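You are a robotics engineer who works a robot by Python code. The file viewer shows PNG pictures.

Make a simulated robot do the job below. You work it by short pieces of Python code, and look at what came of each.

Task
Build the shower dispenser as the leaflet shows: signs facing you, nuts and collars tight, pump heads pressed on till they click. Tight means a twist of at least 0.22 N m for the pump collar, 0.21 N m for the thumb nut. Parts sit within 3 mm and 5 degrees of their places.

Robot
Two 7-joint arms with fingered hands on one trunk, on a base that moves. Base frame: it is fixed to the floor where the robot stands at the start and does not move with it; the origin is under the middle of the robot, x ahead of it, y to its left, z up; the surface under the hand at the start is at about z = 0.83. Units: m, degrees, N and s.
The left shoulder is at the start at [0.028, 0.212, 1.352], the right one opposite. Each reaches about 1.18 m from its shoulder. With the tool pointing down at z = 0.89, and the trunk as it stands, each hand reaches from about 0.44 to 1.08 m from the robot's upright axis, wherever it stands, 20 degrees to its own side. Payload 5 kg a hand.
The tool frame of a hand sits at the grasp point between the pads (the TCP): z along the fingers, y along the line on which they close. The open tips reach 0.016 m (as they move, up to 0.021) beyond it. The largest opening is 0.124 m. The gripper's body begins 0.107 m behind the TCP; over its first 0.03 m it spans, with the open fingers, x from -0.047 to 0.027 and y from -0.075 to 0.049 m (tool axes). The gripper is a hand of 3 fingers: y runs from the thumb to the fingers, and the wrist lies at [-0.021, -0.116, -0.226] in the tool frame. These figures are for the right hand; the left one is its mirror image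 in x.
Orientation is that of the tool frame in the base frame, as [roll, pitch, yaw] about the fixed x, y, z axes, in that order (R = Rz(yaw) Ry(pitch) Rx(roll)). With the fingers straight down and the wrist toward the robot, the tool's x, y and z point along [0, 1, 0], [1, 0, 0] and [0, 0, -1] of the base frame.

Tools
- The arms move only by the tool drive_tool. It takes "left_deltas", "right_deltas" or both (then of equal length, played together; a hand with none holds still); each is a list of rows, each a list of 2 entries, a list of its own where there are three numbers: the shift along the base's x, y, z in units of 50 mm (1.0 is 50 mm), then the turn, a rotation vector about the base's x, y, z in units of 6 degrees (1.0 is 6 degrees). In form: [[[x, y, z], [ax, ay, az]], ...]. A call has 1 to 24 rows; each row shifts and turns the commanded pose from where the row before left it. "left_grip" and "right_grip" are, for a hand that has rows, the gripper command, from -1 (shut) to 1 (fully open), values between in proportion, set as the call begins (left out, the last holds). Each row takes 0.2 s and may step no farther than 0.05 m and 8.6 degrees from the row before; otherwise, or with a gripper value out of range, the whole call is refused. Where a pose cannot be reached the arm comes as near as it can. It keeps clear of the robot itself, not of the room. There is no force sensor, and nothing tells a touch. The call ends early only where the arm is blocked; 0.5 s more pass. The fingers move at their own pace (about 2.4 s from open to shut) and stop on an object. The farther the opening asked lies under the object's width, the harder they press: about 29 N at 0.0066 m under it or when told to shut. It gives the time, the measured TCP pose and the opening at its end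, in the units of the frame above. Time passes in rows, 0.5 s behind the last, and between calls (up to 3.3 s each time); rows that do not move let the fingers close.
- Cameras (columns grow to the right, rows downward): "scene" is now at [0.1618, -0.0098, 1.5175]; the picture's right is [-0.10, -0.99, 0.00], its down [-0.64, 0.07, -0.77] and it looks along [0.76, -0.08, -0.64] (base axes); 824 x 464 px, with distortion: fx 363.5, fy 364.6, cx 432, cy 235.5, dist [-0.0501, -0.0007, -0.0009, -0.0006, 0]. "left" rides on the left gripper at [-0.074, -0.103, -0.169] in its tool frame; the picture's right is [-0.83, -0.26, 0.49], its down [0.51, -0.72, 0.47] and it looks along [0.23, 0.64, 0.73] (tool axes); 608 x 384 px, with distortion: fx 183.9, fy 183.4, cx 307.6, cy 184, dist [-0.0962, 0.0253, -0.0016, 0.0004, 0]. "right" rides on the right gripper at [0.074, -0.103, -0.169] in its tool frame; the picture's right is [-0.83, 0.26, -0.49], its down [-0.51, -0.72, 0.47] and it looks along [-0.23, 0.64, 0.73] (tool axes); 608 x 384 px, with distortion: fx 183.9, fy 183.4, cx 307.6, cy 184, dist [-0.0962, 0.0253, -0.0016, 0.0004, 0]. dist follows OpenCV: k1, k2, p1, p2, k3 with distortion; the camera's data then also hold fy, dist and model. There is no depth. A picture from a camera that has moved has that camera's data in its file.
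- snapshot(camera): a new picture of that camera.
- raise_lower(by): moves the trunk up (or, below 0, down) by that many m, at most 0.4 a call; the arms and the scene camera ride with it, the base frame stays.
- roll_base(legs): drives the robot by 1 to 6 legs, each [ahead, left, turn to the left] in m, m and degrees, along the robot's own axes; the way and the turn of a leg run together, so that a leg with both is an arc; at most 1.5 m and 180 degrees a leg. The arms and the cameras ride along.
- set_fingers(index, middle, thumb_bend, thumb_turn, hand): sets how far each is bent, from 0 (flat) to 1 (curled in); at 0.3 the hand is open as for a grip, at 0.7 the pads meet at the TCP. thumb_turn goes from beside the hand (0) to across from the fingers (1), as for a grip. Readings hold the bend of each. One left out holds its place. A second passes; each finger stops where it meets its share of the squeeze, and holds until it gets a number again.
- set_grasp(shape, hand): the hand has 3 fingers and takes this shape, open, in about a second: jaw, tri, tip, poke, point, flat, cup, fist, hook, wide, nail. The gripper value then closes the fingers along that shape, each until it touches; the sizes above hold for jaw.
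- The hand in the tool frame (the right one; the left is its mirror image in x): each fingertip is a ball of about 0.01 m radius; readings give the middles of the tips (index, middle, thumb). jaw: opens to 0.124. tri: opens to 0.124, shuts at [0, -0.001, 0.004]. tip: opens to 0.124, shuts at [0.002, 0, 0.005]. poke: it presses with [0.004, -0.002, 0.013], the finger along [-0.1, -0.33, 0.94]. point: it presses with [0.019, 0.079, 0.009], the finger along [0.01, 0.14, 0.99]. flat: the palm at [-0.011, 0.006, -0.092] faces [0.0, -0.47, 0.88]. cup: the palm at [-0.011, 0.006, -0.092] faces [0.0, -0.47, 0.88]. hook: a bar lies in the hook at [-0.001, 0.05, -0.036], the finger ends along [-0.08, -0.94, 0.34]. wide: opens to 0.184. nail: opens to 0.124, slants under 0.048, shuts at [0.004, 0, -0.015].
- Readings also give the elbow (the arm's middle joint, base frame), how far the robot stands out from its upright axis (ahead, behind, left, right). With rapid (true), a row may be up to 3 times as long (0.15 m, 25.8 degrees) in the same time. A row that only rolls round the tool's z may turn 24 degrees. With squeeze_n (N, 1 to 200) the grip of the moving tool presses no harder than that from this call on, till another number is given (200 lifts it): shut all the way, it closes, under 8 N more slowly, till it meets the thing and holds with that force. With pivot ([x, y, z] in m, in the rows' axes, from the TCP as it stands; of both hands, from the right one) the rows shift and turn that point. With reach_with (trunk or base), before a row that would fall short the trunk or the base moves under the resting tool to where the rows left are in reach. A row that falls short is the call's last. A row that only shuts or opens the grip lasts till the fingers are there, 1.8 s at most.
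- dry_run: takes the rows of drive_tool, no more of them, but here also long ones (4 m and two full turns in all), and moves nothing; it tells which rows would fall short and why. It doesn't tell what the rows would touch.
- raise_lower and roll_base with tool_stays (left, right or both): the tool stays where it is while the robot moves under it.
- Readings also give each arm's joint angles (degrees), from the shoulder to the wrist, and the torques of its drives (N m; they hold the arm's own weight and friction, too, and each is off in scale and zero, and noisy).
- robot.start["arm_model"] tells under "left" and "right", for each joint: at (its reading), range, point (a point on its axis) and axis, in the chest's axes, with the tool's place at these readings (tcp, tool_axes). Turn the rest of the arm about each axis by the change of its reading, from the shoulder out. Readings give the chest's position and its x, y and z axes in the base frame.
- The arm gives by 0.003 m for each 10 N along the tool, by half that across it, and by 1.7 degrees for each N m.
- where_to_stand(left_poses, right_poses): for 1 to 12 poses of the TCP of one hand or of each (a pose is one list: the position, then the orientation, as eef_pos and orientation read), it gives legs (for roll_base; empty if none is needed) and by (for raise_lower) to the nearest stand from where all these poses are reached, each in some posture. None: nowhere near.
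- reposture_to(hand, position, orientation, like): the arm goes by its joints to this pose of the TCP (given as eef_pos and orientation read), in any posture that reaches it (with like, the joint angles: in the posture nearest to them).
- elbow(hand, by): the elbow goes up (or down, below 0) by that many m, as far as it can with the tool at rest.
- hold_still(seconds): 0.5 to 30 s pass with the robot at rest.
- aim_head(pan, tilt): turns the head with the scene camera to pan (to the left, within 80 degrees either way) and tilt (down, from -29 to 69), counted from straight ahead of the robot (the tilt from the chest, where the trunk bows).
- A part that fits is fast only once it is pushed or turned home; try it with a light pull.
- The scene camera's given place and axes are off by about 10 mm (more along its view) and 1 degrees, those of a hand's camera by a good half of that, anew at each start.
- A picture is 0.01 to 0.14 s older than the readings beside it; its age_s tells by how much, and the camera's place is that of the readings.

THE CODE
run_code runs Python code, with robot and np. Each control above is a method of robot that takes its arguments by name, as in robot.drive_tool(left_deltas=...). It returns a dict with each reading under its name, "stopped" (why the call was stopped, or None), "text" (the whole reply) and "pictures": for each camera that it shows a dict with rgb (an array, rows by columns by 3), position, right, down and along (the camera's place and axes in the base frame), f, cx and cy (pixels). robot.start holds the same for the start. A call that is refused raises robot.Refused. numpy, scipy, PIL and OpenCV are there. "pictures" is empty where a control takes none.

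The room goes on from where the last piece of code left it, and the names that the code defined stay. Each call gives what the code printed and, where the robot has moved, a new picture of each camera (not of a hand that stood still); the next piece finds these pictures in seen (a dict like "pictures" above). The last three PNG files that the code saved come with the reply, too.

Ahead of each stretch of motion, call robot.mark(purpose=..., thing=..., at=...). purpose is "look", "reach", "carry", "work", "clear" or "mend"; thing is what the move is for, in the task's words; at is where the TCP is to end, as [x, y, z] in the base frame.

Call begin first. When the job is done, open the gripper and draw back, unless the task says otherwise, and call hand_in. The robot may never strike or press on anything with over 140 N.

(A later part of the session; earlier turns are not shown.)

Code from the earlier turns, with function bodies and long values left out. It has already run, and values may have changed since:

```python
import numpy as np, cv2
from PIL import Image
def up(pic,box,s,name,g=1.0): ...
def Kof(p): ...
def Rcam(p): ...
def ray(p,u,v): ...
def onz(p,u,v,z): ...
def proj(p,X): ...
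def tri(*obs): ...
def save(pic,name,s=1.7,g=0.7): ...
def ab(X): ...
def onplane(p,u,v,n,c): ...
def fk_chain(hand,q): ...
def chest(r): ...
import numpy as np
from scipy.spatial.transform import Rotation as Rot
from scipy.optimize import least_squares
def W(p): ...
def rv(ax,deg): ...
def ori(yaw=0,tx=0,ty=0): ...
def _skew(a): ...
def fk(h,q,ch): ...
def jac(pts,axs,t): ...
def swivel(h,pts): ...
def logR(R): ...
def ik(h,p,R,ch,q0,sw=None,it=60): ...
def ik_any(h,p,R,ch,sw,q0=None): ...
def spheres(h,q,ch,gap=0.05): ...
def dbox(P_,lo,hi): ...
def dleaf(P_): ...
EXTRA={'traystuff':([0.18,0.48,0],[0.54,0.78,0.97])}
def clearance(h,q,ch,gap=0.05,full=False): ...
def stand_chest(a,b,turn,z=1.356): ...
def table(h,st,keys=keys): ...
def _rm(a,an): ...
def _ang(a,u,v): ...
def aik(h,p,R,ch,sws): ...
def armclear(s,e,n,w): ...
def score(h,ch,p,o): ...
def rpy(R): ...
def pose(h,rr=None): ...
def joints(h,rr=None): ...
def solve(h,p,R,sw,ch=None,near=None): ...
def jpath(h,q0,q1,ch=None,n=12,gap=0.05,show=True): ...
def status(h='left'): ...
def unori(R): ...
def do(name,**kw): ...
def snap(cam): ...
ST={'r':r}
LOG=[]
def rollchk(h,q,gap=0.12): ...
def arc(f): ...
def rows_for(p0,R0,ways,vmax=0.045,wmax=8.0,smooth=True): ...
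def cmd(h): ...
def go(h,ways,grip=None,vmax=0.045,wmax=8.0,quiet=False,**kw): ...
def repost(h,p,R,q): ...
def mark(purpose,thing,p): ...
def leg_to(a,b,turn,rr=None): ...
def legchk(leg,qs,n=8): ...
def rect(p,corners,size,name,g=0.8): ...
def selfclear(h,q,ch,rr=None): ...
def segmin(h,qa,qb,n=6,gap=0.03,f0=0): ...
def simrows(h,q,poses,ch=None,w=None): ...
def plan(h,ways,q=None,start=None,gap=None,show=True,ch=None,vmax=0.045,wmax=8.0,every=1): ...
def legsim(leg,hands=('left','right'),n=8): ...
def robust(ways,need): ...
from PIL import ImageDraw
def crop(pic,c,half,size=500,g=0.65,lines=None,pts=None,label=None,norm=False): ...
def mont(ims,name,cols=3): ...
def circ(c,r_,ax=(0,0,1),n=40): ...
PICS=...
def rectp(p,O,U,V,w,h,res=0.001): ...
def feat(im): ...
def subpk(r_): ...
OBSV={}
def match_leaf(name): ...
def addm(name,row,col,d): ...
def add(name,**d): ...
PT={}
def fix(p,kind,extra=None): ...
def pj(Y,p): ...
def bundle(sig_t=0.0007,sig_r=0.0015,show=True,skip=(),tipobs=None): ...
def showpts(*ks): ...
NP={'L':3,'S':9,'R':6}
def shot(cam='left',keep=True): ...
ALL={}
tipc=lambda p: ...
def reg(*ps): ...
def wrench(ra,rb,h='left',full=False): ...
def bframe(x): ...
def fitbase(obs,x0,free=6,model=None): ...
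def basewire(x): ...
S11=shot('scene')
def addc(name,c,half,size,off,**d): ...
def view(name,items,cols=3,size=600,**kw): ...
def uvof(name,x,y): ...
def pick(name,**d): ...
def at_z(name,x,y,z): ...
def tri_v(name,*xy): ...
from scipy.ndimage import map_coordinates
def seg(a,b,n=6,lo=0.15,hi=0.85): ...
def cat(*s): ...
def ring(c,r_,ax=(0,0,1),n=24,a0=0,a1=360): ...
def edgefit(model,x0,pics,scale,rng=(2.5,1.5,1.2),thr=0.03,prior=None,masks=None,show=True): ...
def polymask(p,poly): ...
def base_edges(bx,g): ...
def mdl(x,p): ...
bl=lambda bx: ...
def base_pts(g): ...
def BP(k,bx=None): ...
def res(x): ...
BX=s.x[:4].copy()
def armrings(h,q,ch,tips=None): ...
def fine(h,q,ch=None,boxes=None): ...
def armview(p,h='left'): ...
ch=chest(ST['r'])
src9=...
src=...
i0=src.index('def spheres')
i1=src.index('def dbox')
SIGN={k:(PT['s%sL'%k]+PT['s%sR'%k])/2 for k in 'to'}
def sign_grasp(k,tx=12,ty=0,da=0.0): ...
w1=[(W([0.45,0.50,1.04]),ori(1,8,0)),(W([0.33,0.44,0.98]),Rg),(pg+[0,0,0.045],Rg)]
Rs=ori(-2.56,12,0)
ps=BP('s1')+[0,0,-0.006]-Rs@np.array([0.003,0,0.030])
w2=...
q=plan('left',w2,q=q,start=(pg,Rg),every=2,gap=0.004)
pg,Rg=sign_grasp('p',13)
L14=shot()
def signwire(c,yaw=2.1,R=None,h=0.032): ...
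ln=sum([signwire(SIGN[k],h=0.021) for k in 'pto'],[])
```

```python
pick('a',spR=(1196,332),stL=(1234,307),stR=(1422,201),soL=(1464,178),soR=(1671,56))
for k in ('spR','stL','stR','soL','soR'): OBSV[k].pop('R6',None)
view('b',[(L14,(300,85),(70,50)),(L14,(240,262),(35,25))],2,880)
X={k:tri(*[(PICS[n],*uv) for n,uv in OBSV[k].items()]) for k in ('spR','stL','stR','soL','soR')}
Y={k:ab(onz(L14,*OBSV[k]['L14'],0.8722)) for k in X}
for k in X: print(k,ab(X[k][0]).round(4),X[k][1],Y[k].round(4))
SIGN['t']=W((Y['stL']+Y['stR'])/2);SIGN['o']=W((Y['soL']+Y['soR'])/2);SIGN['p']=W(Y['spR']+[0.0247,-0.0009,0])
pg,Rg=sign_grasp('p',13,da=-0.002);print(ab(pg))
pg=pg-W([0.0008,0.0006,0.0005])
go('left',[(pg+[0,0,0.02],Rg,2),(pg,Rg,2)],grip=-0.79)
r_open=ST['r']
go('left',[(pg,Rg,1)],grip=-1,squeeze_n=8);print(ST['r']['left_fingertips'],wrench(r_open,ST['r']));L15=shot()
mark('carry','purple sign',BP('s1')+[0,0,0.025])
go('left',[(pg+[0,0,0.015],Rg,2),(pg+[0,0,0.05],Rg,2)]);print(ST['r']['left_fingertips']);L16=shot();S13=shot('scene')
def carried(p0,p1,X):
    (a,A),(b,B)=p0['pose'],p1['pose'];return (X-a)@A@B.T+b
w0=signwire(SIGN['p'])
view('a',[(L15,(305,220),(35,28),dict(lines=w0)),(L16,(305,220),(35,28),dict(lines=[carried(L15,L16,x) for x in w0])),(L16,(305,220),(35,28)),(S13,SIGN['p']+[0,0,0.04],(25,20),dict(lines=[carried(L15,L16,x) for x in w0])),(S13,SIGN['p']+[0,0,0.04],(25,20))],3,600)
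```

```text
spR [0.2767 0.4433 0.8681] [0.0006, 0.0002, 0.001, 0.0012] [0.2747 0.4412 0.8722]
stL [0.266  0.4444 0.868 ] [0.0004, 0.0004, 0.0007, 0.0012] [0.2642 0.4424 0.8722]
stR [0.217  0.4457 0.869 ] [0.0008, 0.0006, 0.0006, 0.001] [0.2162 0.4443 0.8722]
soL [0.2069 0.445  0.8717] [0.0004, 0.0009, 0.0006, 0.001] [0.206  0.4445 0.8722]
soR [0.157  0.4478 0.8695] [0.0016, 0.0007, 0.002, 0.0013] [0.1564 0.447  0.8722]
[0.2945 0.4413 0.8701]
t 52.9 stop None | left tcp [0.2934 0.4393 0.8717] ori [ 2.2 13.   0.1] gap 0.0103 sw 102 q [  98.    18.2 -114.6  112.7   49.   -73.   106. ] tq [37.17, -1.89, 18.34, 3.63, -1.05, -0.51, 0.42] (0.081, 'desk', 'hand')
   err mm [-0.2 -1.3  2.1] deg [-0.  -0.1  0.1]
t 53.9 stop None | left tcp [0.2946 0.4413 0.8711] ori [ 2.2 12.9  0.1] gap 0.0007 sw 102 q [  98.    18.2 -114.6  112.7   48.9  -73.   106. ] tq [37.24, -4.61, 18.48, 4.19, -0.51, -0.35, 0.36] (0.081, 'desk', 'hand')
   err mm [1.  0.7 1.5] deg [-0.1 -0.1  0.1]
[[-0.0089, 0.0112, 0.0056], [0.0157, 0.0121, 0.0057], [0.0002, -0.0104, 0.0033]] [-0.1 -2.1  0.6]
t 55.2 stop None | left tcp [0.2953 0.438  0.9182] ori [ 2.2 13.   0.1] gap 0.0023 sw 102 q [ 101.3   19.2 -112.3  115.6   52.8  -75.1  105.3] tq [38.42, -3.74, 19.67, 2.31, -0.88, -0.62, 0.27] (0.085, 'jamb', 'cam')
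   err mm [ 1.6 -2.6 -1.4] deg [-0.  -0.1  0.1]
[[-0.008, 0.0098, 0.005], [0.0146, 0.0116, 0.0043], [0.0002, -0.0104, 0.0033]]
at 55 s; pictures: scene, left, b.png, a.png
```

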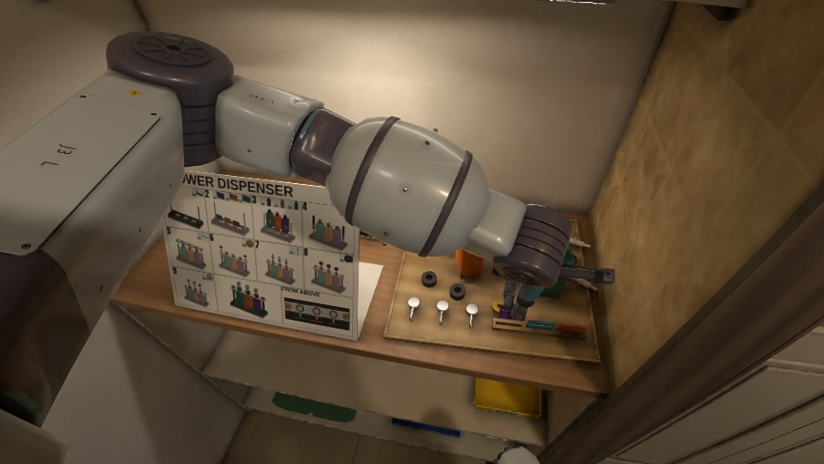

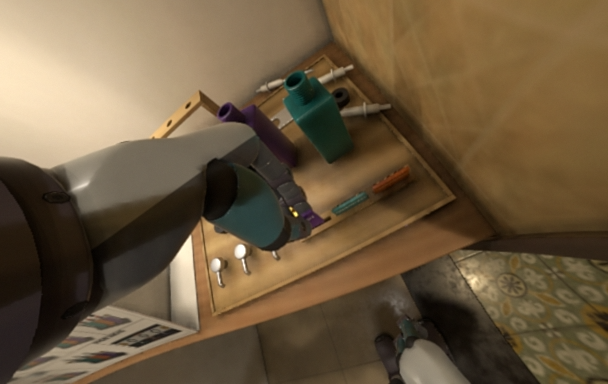

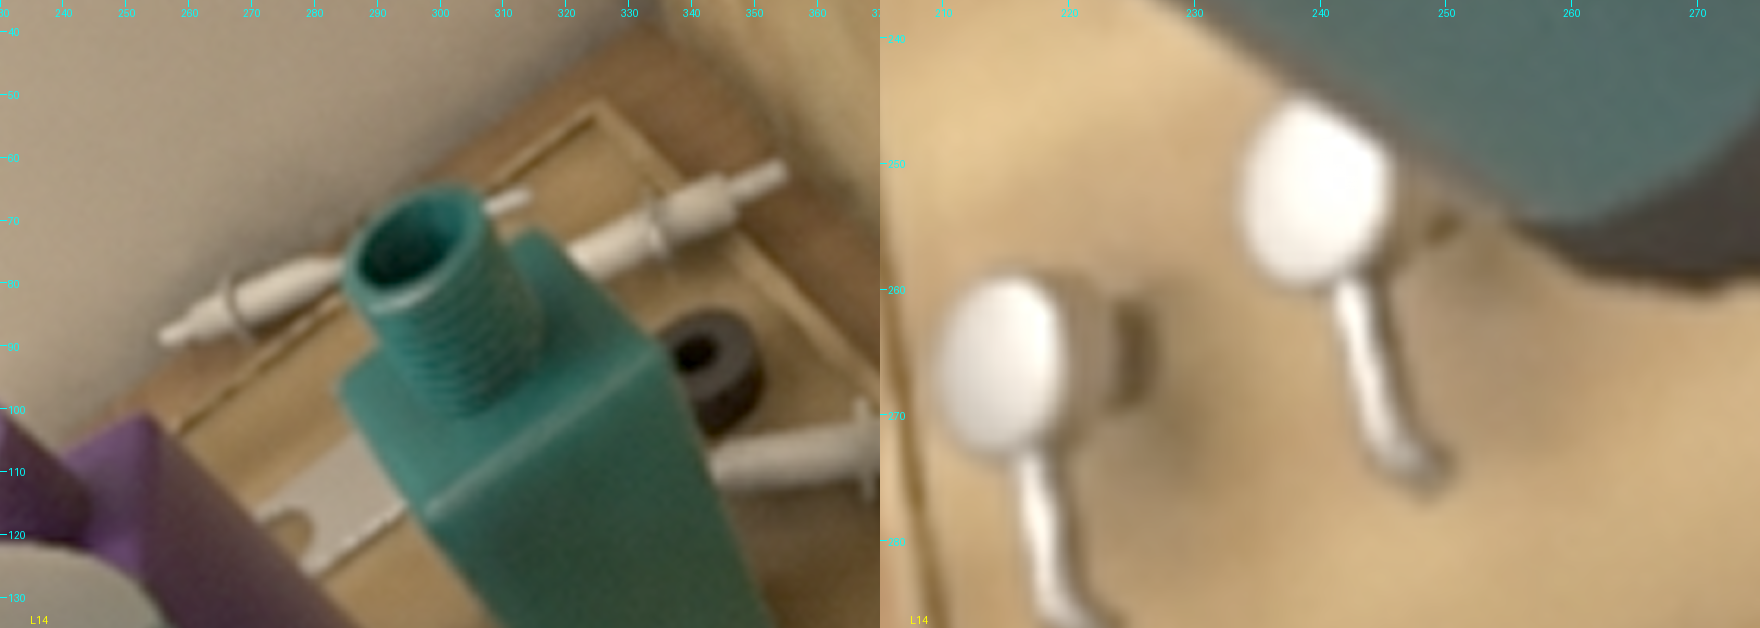

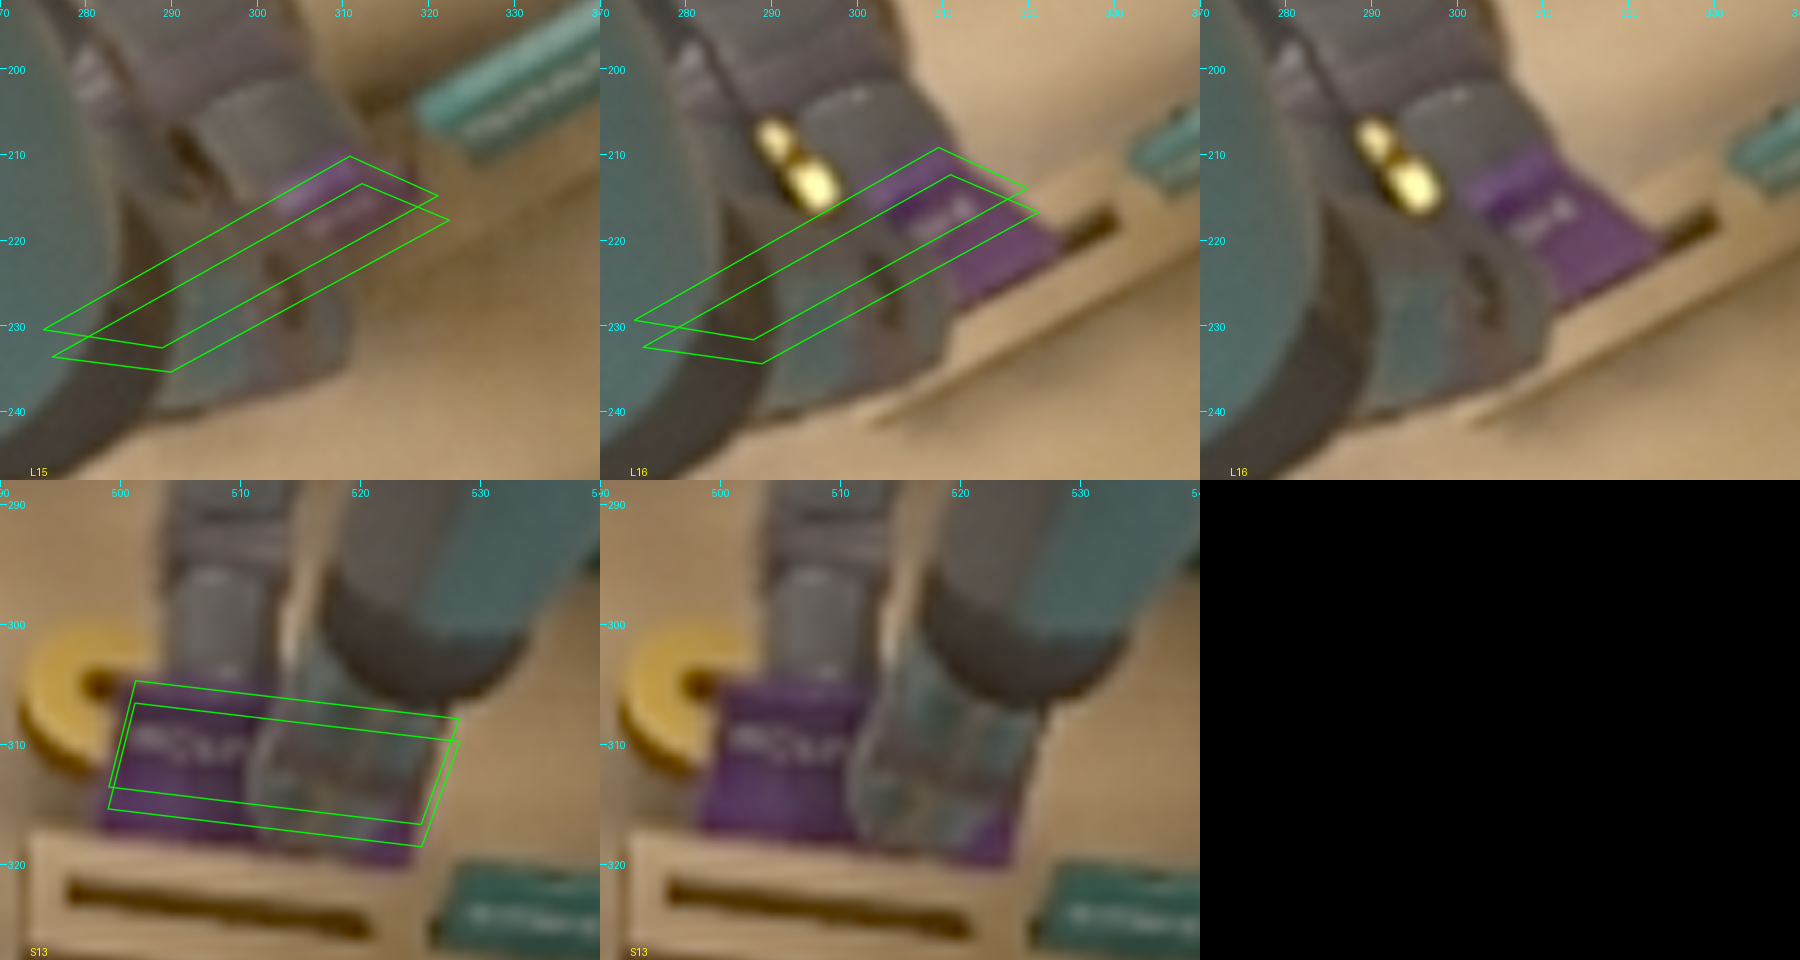

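```python
def tool2w(p,X): return p['pose'][0]+np.array(X)@p['pose'][1].T
def sign_local(x,H):
    "x: top centre (3), tilt about x, roll about y, yaw about z (tool frame)"
    R=rv([0,0,1],x[5])@rv([1,0,0],x[3])@rv([0,1,0],x[4]);c=np.array(x[:3]);f=lambda a,b,h:c+R@np.array([a*0.0247,b*0.002,h*H])
    return f,R
def fit_sign(name,obs,x0,H=None,sig=(.002,.002,.002,20,1.5,1.5)):
    "obs: ((a,b,h),(x,y)) corner, or ('edge',c1,c2,(x,y))"
    def res(y):
        f,R=sign_local(y,H or y[6]);out=[]
        for o in obs:
            p,nm,uv=uvof(name,*o[-1])
            if o[0]=='edge':
                u=proj(p,tool2w(p,[f(*o[1]),f(*o[2])]));t=(u[1]-u[0])/np.linalg.norm(u[1]-u[0]);out.append([(t[0]*(uv-u[0])[1]-t[1]*(uv-u[0])[0])/0.4])
            else: out.append((proj(p,tool2w(p,f(*o[0])))-uv)/0.4)
        out.append((y[:6]-x0)/np.array(sig));out.append([(R[:,1]@(np.array([0.003,0.0005,0.004])-y[:3]))/0.0008])
        return np.concatenate(out)
    s=least_squares(res,np.r_[x0,0.032],x_scale=[.001]*3+[1]*3+[.001]);print(s.x.round(4),'res',s.fun.round(1));return s.x
a_,A_=L15['pose'];c0=A_.T@(SIGN['p']-a_);print(c0)
xs=fit_sign('a',[((-1,-1,1),(1663,245)),((-1,1,0),(1540,143)),('edge',(-1,-1,1),(1,-1,1),(1557,316)),((1,-1,1),(697,830)),((-1,-1,1),(1011,871)),((1,1,0),(722,682))],np.r_[c0,0,0,0])
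```

```text
[ 0.0048 -0.0011 -0.0009]
[ 0.0053  0.0005  0.0007 -0.9227  0.1436  0.2092  0.0329] res [-2.2  1.3 -0.2  0.4 -3.5  1.1  2.9  1.2  2.5  1.7 -0.2  0.2  0.8  0.8 -0.   0.1  0.1 -0.1]
at 55 s; pictures: none, as the robot has not moved
```

```python
def settle(h,p,R,tol=0.0005,n=2,**kw):
    "take out what the arm's friction leaves over"
    for i in range(n):
        e=p-pose(h)[0]
        if np.linalg.norm(e)<tol: break
        c,Rc=cmd(h);go(h,[(c+e,R,1)],quiet=True,**kw)
    print('   settled mm',(ab(pose(h)[0]-p)*1000).round(1))
tipS=np.array([0.0053,0.001,0.0335])
Rs=ori(-BX[3],13,0);ps=BP('s1')-Rs@tipS
w2=[(W([0.35,0.45,1.0]),Rg),(W([0.50,0.57,1.03]),ori(0,13,0)),(W([0.60,0.615,1.025]),Rs),(ps+W([-0.005,-0.01,0.12]),Rs),(ps+[0,0,0.04],Rs),(ps+[0,0,0.007],Rs,3)]
q=plan('left',w2,show=False,gap=0.004);print(fine('left',q))
go('left',w2,grip=-1,squeeze_n=14);print(fine('left',joints('left')))
L17=shot();S14=shot('scene')
def signw(p,x,H):
    f,R=sign_local(x,H);return [(tool2w(p,[f(a,b,h) for a,h in ((-1,0),(1,0),(1,1),(-1,1),(-1,0))]),(255,255,0)) for b in (-1,1)]
view('a',[(L17,(312,220),(28,21),dict(lines=bl(BX)+signw(L17,xs,xs[6]))),(L17,(312,220),(28,21),dict(g=0.5))],2,880)
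```

```text
rows 18 worst (0.031, 'leaflet', 'wrist') joint margin 23 q end [ 103.   48. -114.   90.   70.  -47.   47.]
[(0.03, 'leaflet', 'drum'), (0.099, 'back', 'hand'), (0.109, 'upshelf', 'fore')]
t 59.3 stop None | left tcp [0.6837 0.6417 0.8965] ori [-2.5 12.8  0.1] gap 0.0013 sw 108 q [ 102.4   48.7 -114.    90.8   69.2  -47.1   47.7] tq [39.44, -1.7, 19.67, -0.1, -0.55, 0.35, 0.42] (0.03, 'leaflet', 'wrist')
   err mm [-2.  -0.1 -0.3] deg [-0.2  -0.11  0.06]
[(0.029, 'leaflet', 'drum'), (0.101, 'back', 'hand'), (0.109, 'upshelf', 'fore')]
at 59 s; pictures: scene, left, a.png
```

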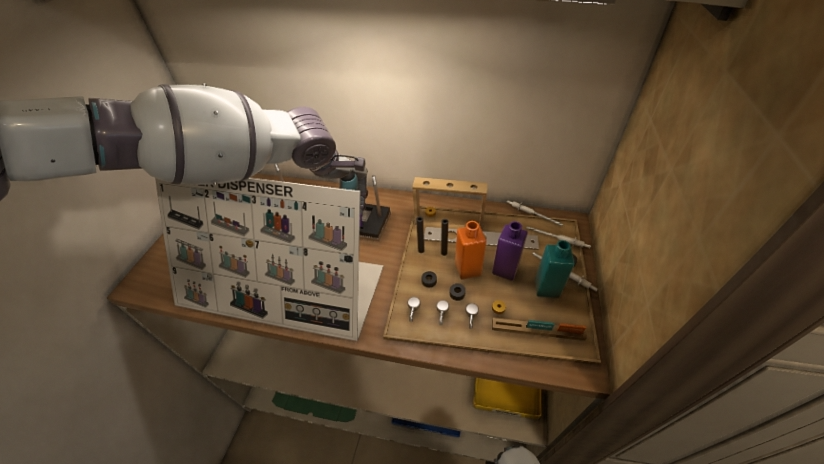

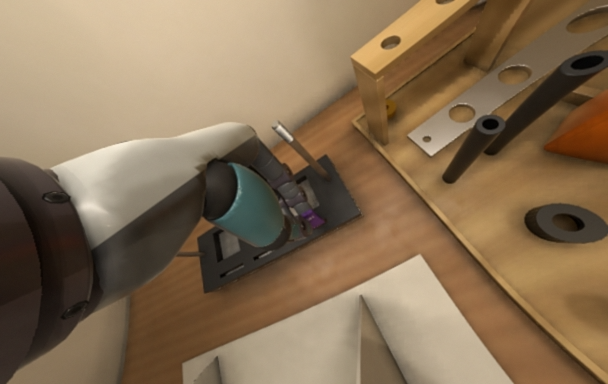

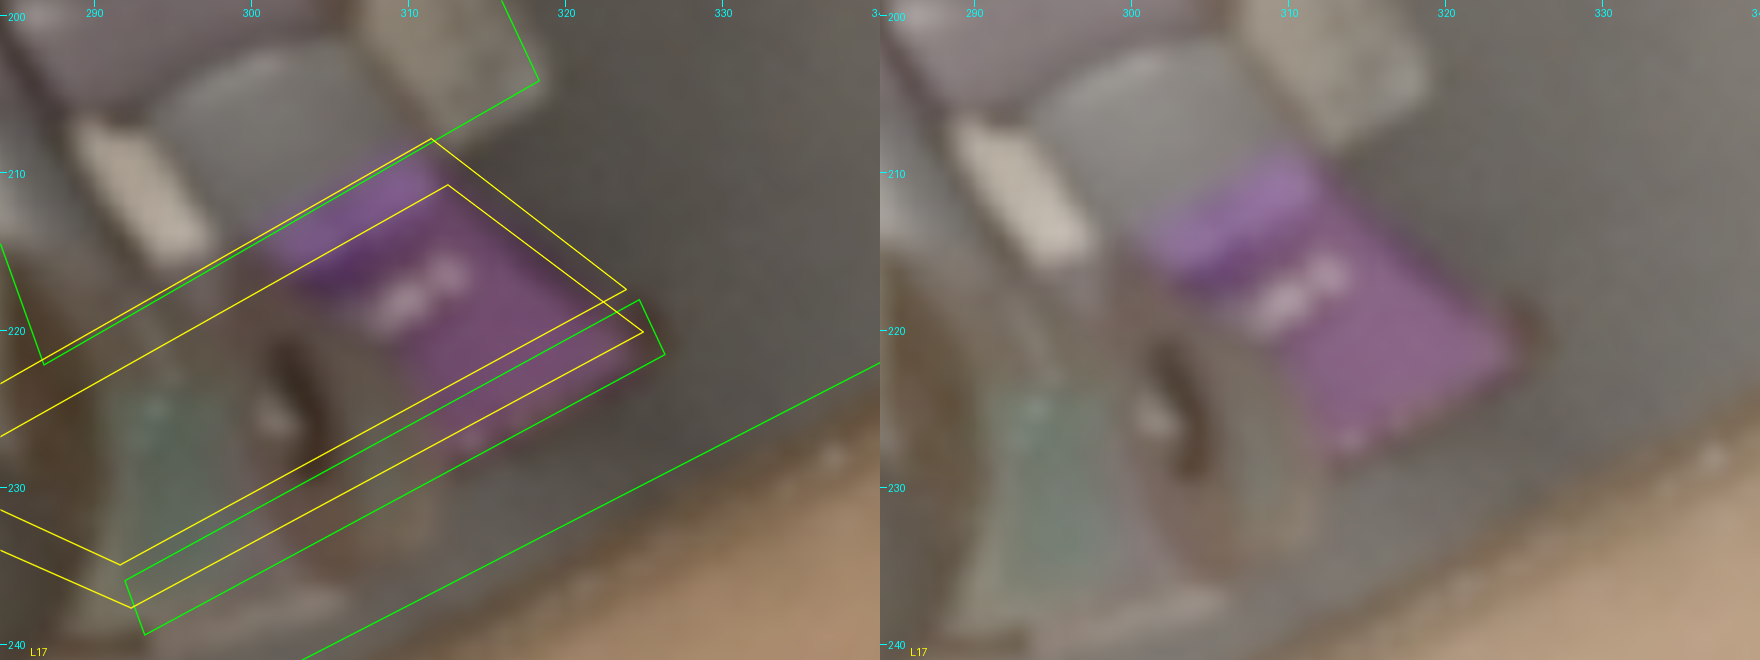

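```python
def inbase(X,bx=None):
    o,R=bframe([*(BX if bx is None else bx)[:4],0,0]);return R.T@(np.array(X)-o)
def profile(p,X0,X1,along,n=41,half=0.003):
    out=[]
    for t in np.linspace(0,1,n):
        X=X0+(X1-X0)*t+np.linspace(-half,half,7)[:,None]*along;u=proj(p,X)
        out.append([map_coordinates(p['rgb'][...,c].astype(float),[u[:,1],u[:,0]],order=3).mean() for c in range(3)])
    return np.array(out)
oB,RB=bframe([*BX,0,0]);zb=tool2w(L17,tipS)[2];print('sign bottom height',zb-BX[2],'slot',inbase(BP('s1')),'model tip',inbase(tool2w(L17,tipS)))
for uv in ((314.2,227.8),(324.1,222.9),(324.3,221)): print(inbase(onz(L17,*uv,zb+0.0004)).round(4))
print('slot end',inbase(onz(L17,326.2,220.2,BX[2])).round(4),'pocket corner',inbase(onz(L17,319.2,204.8,BX[2])).round(4),inbase(BP('p1fr')))
view('a',[(L17,(280,225),(90,72),dict(lines=bl(BX))),(L17,(250,262),(35,28),dict(g=0.5))],2,880)
for p in (L16,L17):
    X0=tool2w(p,[-0.011,0.004,0.0335]);X1=tool2w(p,[-0.011,-0.008,0.0335]);pr=profile(p,X0,X1,p['pose'][1][:,0],25);print(p['name'],(pr[:,2]-pr[:,1]).round(0))
```

```text
sign bottom height 0.006651872564839678 slot [0.0525 0.0484 0.    ] model tip [0.0505 0.0483 0.0067]
[0.0424 0.0525 0.0071]
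[0.0282 0.053  0.0071]
[0.027  0.051  0.0071]
slot end [0.0261 0.0493 0.    ] pocket corner [0.0258 0.0266 0.    ] [0.0266 0.0251 0.    ]
L16 [ 24.  25.  25.  25.  25.  24.  23.  22.  20.  17.  13.   8.   2.  -4. -11. -18. -24. -29. -33. -36. -39. -40. -41. -42. -42.]
L17 [31. 31. 31. 31. 31. 31. 31. 30. 29. 28. 25. 22. 18. 14.  9.  5.  1. -1. -3. -4. -5. -5. -5. -5. -5.]
at 59 s; pictures: a.png
```

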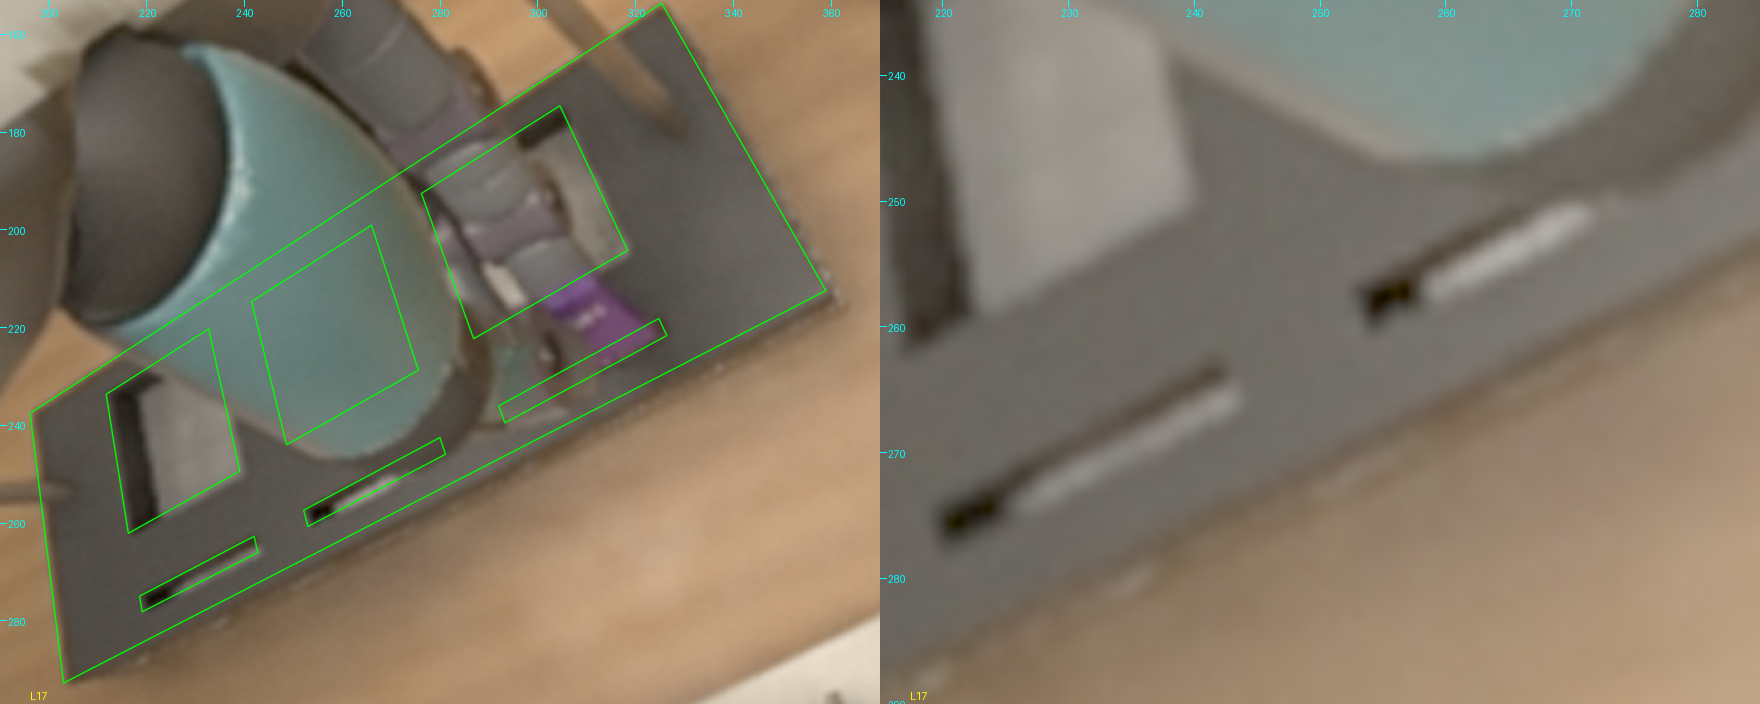

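```python
tipS=np.array([0.0056,-0.00065,0.0335])
def tipnow(tip): p,R=pose('left');return p+R@tip
def step_to(tip,target,R=None,n=1,gain=1.0,**kw):
    "move the commanded pose so that the measured point goes to target"
    c,Rc=cmd('left');go('left',[(c+(target-tipnow(tip))*gain,Rc if R is None else R,n)],quiet=True,**kw)
    e=ab(tipnow(tip)-target)*1000;print('  t',ST['r']['clock'],'miss mm',e.round(1),'F',wrench(REF['r'],ST['r']),'gap',ST['r']['left_finger_gap']);return e
REF={'r':ST['r']}
tg=oB+RB@np.array([0.0522,0.0487,0])
step_to(tipS,tg+[0,0,0.002],n=2)
L18=shot()
view('a',[(L18,(312,220),(28,21),dict(lines=bl(BX))),(L18,(312,220),(28,21),dict(g=0.5))],2,880)
```

```text
t 60.1 miss mm [ 3.3 -0.3  0.2] F [-0.2 -0.6  0.3] gap 0.0013
at 60 s; pictures: scene, left, a.png
```

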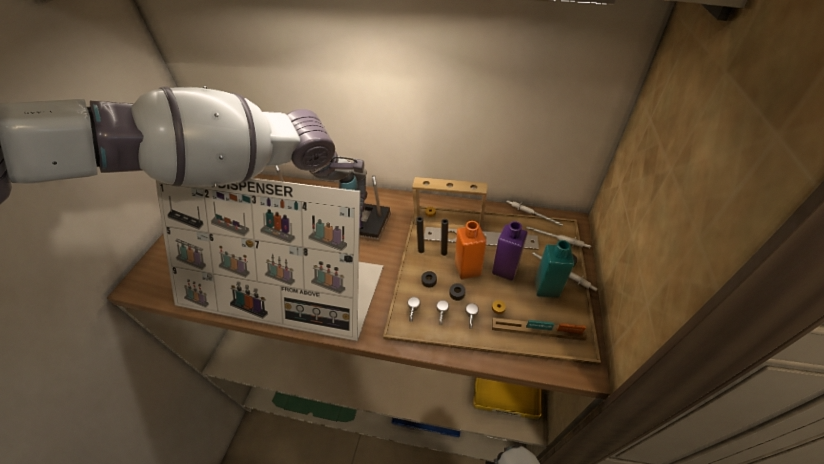

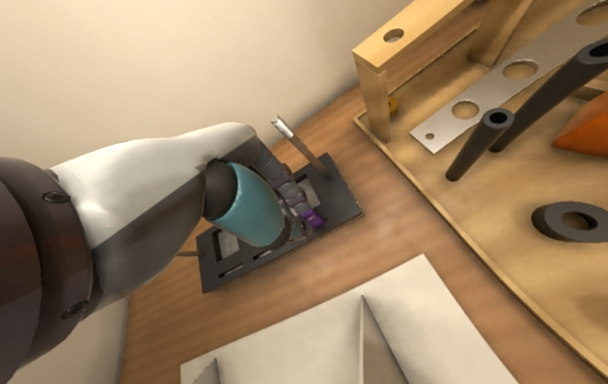

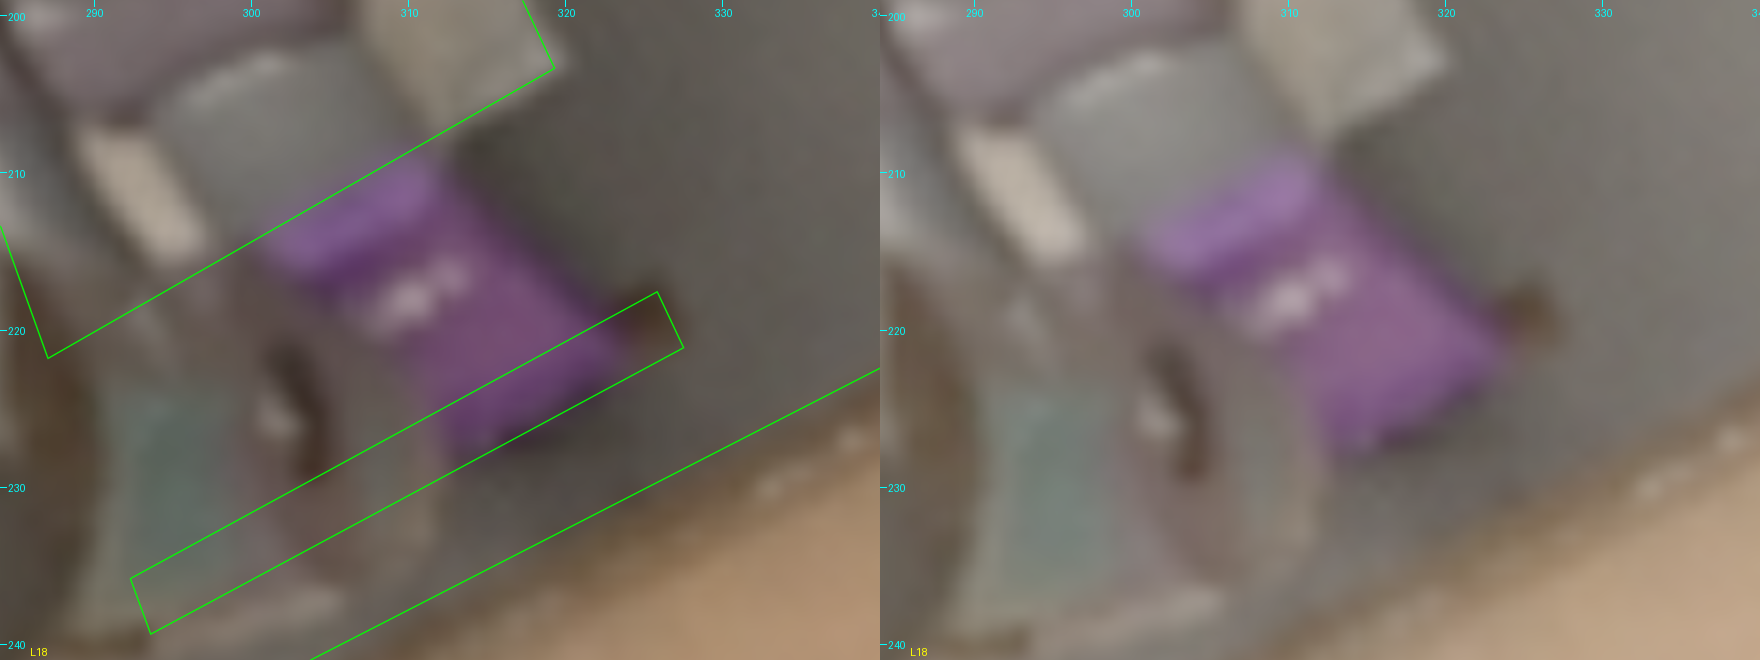

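```python
Ts=[]
for n in ('L4','L5','L6','L12','L13','L14','L15','L16','L17','L18'):
    p=ALL[n];raw=p['raw'];a,A=p['pose'];t=A.T@(raw['position']-a);Rr=A.T@Rcam(raw);Ts.append((t,Rr));print(n,(t*1000).round(1),np.degrees(logR(Rr@Ts[0][1].T)).round(2),raw['age_s'])
L19=shot();print(ab(L19['raw']['position']-L18['raw']['position'])*1000)
print('cmd',ab(cmd('left')[0]).round(4),'meas',ab(pose('left')[0]).round(4))
for n,rr in LOG[-8:]: print(rr['clock'],ab(rr['left_eef_pos']).round(4),ab(fk('left',joints('left',rr),chest(rr))[2]).round(4),rr['chest position'],rr['robot x, y, heading'])
```

```text
L4 [ -71.6 -105.9 -168.9] [0. 0. 0.] 0.047
L5 [ -73.1 -104.3 -168.7] [ 0.05 -0.06 -0.03] 0.043
L6 [ -73.1 -103.4 -168.9] [ 0.12 -0.12 -0.06] 0.036
L12 [ -72.4 -104.3 -169.5] [0.04 0.15 0.08] 0.036
L13 [ -72.7 -105.3 -168.3] [0.02 0.02 0.03] 0.033
L14 [ -73.7 -104.6 -168.9] [ 0.02 -0.08  0.  ] 0.027
L15 [ -73.3 -104.  -168.8] [ 0.09 -0.02  0.06] 0.04
L16 [ -74.2 -105.9 -168.6] [ 0.04 -0.06  0.03] 0.02
L17 [ -72.5 -105.5 -168.4] [0.15 0.21 0.  ] 0.045
L18 [ -74.3 -104.7 -169.1] [ 0.21  0.12 -0.03] 0.043
[0. 0. 0.]
cmd [0.687  0.6431 0.8918] meas [0.6883 0.6426 0.8917]
47.6 [0.623  0.6648 0.9585] [0.6237 0.6652 0.9595] [0.2579, 0.2699, 1.3553] [0.2537, 0.2756, -52.9]
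48.9 [0.5915 0.6286 1.0509] [0.5913 0.6293 1.0505] [0.2574, 0.2682, 1.3565] [0.2537, 0.2755, -52.9]
51.6 [0.3003 0.4417 0.9113] [0.2995 0.4425 0.9122] [0.2579, 0.2676, 1.3563] [0.2537, 0.2755, -52.9]
52.9 [0.2934 0.4393 0.8717] [0.2945 0.4381 0.8726] [0.2575, 0.269, 1.3569] [0.2537, 0.2755, -52.9]
53.9 [0.2946 0.4413 0.8711] [0.2945 0.4387 0.8724] [0.2578, 0.2687, 1.3568] [0.2537, 0.2755, -52.9]
55.2 [0.2953 0.438  0.9182] [0.2954 0.4369 0.9187] [0.2576, 0.2693, 1.357] [0.2537, 0.2755, -52.9]
59.3 [0.6837 0.6417 0.8965] [0.6854 0.6397 0.8983] [0.2577, 0.2691, 1.357] [0.2538, 0.2755, -52.9]
60.1 [0.6883 0.6426 0.8917] [0.6881 0.6405 0.8937] [0.2575, 0.2691, 1.3569] [0.2537, 0.2755, -52.9]
at 60 s; pictures: none, as the robot has not moved
```

```python
TC=np.mean([t for t,_ in Ts],0);RCm=Rot.from_matrix([r_ for _,r_ in Ts]).mean().as_matrix();print(TC)
def campose(p):
    raw=p['raw'];R=Rcam(raw)@RCm.T;return raw['position']-R@TC,R
def shot(cam='left'):
    k=cam[0].upper();p=fix(snap(cam),k);p['pose']=campose(p) if k=='L' else pose('left');p['tips']=np.array(ST['r']['left_fingertips']);NP[k]+=1;n=k+str(NP[k]);p['name']=n;ALL[n]=p;p['cmd']=cmd('left');return p
for n in ALL:
    if n[0]=='L': ALL[n]['pose']=campose(ALL[n])
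def topview(p,c,half,z,res=0.0001,g=0.6,R=None,lines=None,label=None):
    "the picture laid on a level plane, base axes: left rod to the left, front down"
    R=RB if R is None else R;w=int(2*half[0]/res);h=int(2*half[1]/res);O=c+R@np.array([half[0],-half[1],0]);O[2]=z
    im=rectp(p,O,-R[:,0],R[:,1],w,h,res).astype(np.float32);im=(255*np.clip(im/np.percentile(im,99.7),0,1)**g).astype(np.uint8)
    for L in lines or []:
        col=(0,255,0)
        if isinstance(L,tuple):L,col=L
        q=(np.array(L)-O)@R;cv2.polylines(im,[np.round(np.c_[-q[:,0],q[:,1]]/res*16).astype(np.int32)],False,col,1,cv2.LINE_AA,4)
    I=Image.fromarray(im);D=ImageDraw.Draw(I);st=0.005 if half[0]<0.035 else 0.01
    for k in range(-40,41):
        u=(half[0]-k*st)/res;v=(half[1]+k*st)/res
        if 0<u<w:D.line([(u,0),(u,7)],fill=(0,255,255));D.text((u-6,8),'%d'%round(k*st*1000),fill=(0,255,255))
        if 0<v<h:D.line([(0,v),(7,v)],fill=(0,255,255));D.text((9,v-5),'%d'%round(k*st*1000),fill=(0,255,255))
    D.text((30,h-14),label or p['name'],fill=(255,255,0));return np.array(I)
for p in (L17,L18):
    print(p['name'],'tip in base',inbase(tool2w(p,tipS)).round(4))
    X0=tool2w(p,[-0.014,-0.0026,0.026]);X1=tool2w(p,[-0.026,-0.0026,0.026]);pr=profile(p,X0,X1,p['pose'][1][:,2],25);print((pr[:,2]-pr[:,1]).round(0))
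mont([topview(p,BP('s1'),(0.04,0.025),BX[2],lines=bl(BX)) for p in (L17,L18)]+[topview(p,BP('s2'),(0.04,0.025),BX[2],lines=bl(BX)) for p in (L17,L18)],'a.png',2)
```

```text
[-0.0731 -0.1048 -0.1688]
L17 tip in base [0.052  0.051  0.0069]
[29. 29. 29. 29. 30. 30. 29. 28. 27. 25. 22. 19. 15. 11.  7.  3.  0. -2. -4. -4. -5. -5. -5. -5. -5.]
L18 tip in base [0.0547 0.0495 0.0025]
[35. 35. 35. 35. 34. 34. 34. 33. 32. 30. 27. 23. 19. 14.  9.  4.  1. -3. -5. -7. -7. -7. -7. -6. -6.]
at 60 s; pictures: a.png
```

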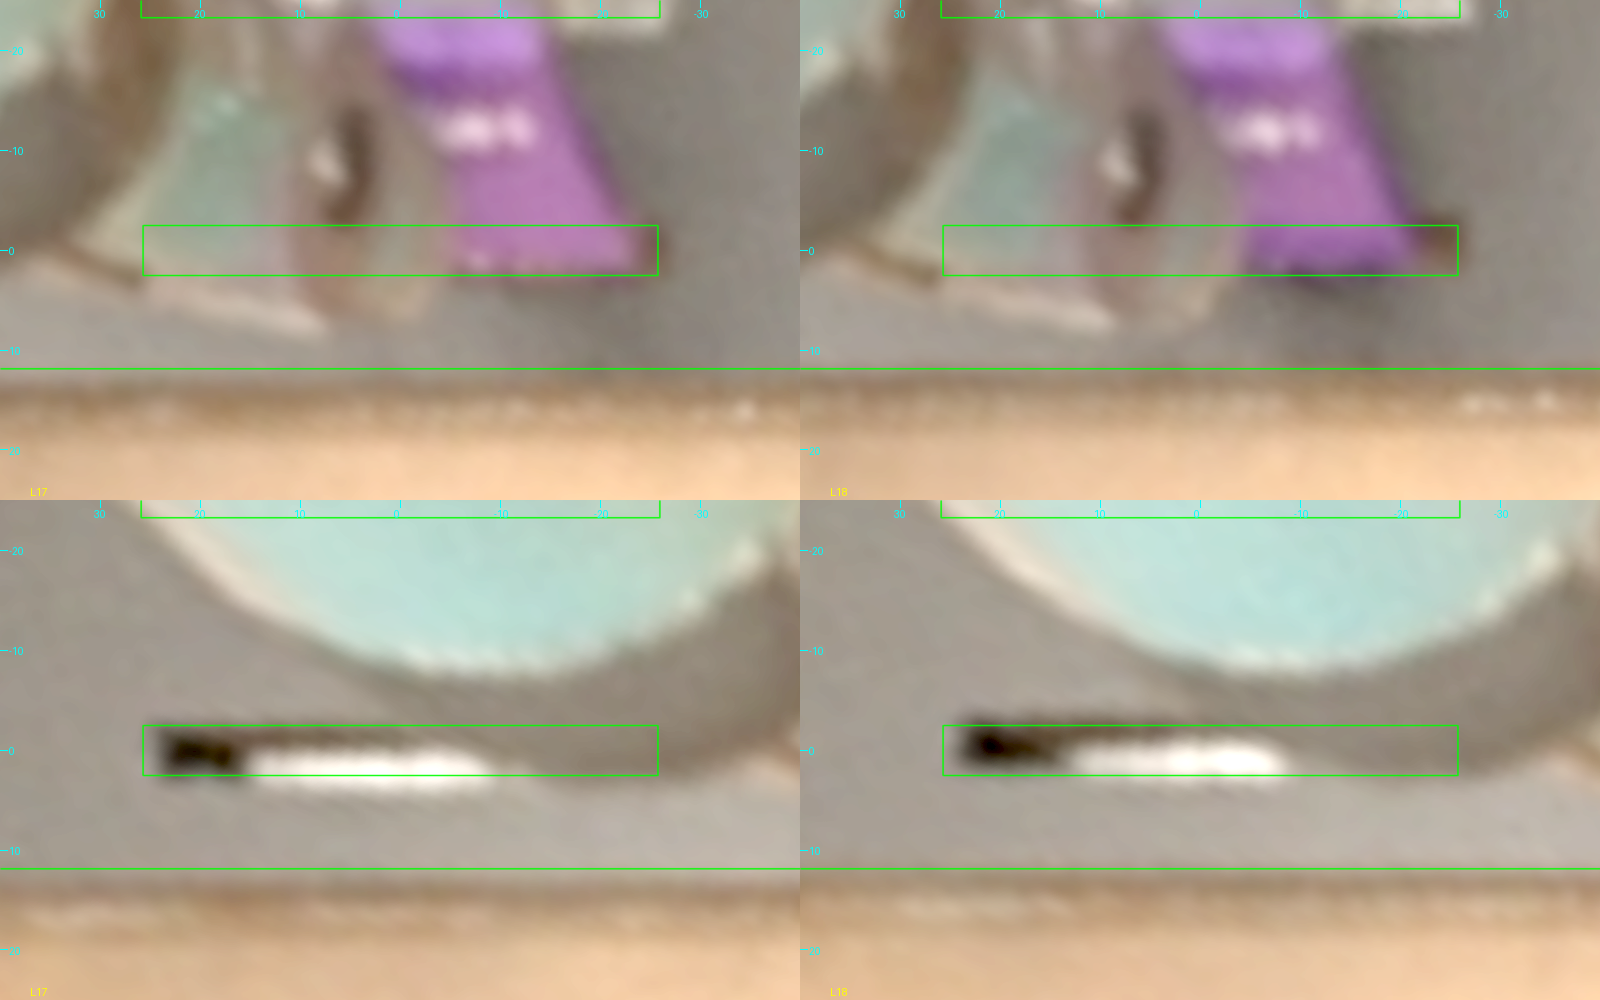

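```python
def nudge(*ds,n=1,R=None,**kw):
    "shifts in mm in the base's axes (left, front, up), one after the other"
    c,Rc=cmd('left');w=[]
    for d in ds: c=c+RB@np.array(d[:3])/1000;w.append((c,Rc if R is None else R,d[3] if len(d)>3 else n))
    go('left',w,quiet=True,**kw);e=RB.T@(pose('left')[0]-c)*1000
    print('  t',ST['r']['clock'],'off cmd mm',e.round(1),'F',wrench(REF['r'],ST['r']),'gap',ST['r']['left_finger_gap'],'tq',ST['r']['left_joint torques'][3:])
REF['r']=ST['r']
nudge((-2.5,0.2,-0.5));L20=shot()
nudge((0,0.3,-5.5,2));L21=shot()
mont([topview(p,BP('s1'),(0.04,0.025),BX[2],lines=bl(BX)) for p in (L20,L21)]+[topview(p,BP('s2'),(0.04,0.025),BX[2],lines=bl(BX)) for p in (L20,L21)],'a.png',2)
view('b',[(p,(312,220),(28,21),dict(g=0.5)) for p in (L20,L21)],2,700)
```

```text
t 60.7 off cmd mm [-0.9  1.2  0.4] F [ 0.6 -0.6  1.1] gap 0.0013 tq [-0.1, -0.43, 0.2, 0.38]
  t 61.3 off cmd mm [0.6 0.9 3.3] F [-0.5 -1.1 -4.4] gap 0.0013 tq [0.81, -0.08, 0.06, 0.22]
at 61 s; pictures: scene, left, a.png, b.png
```

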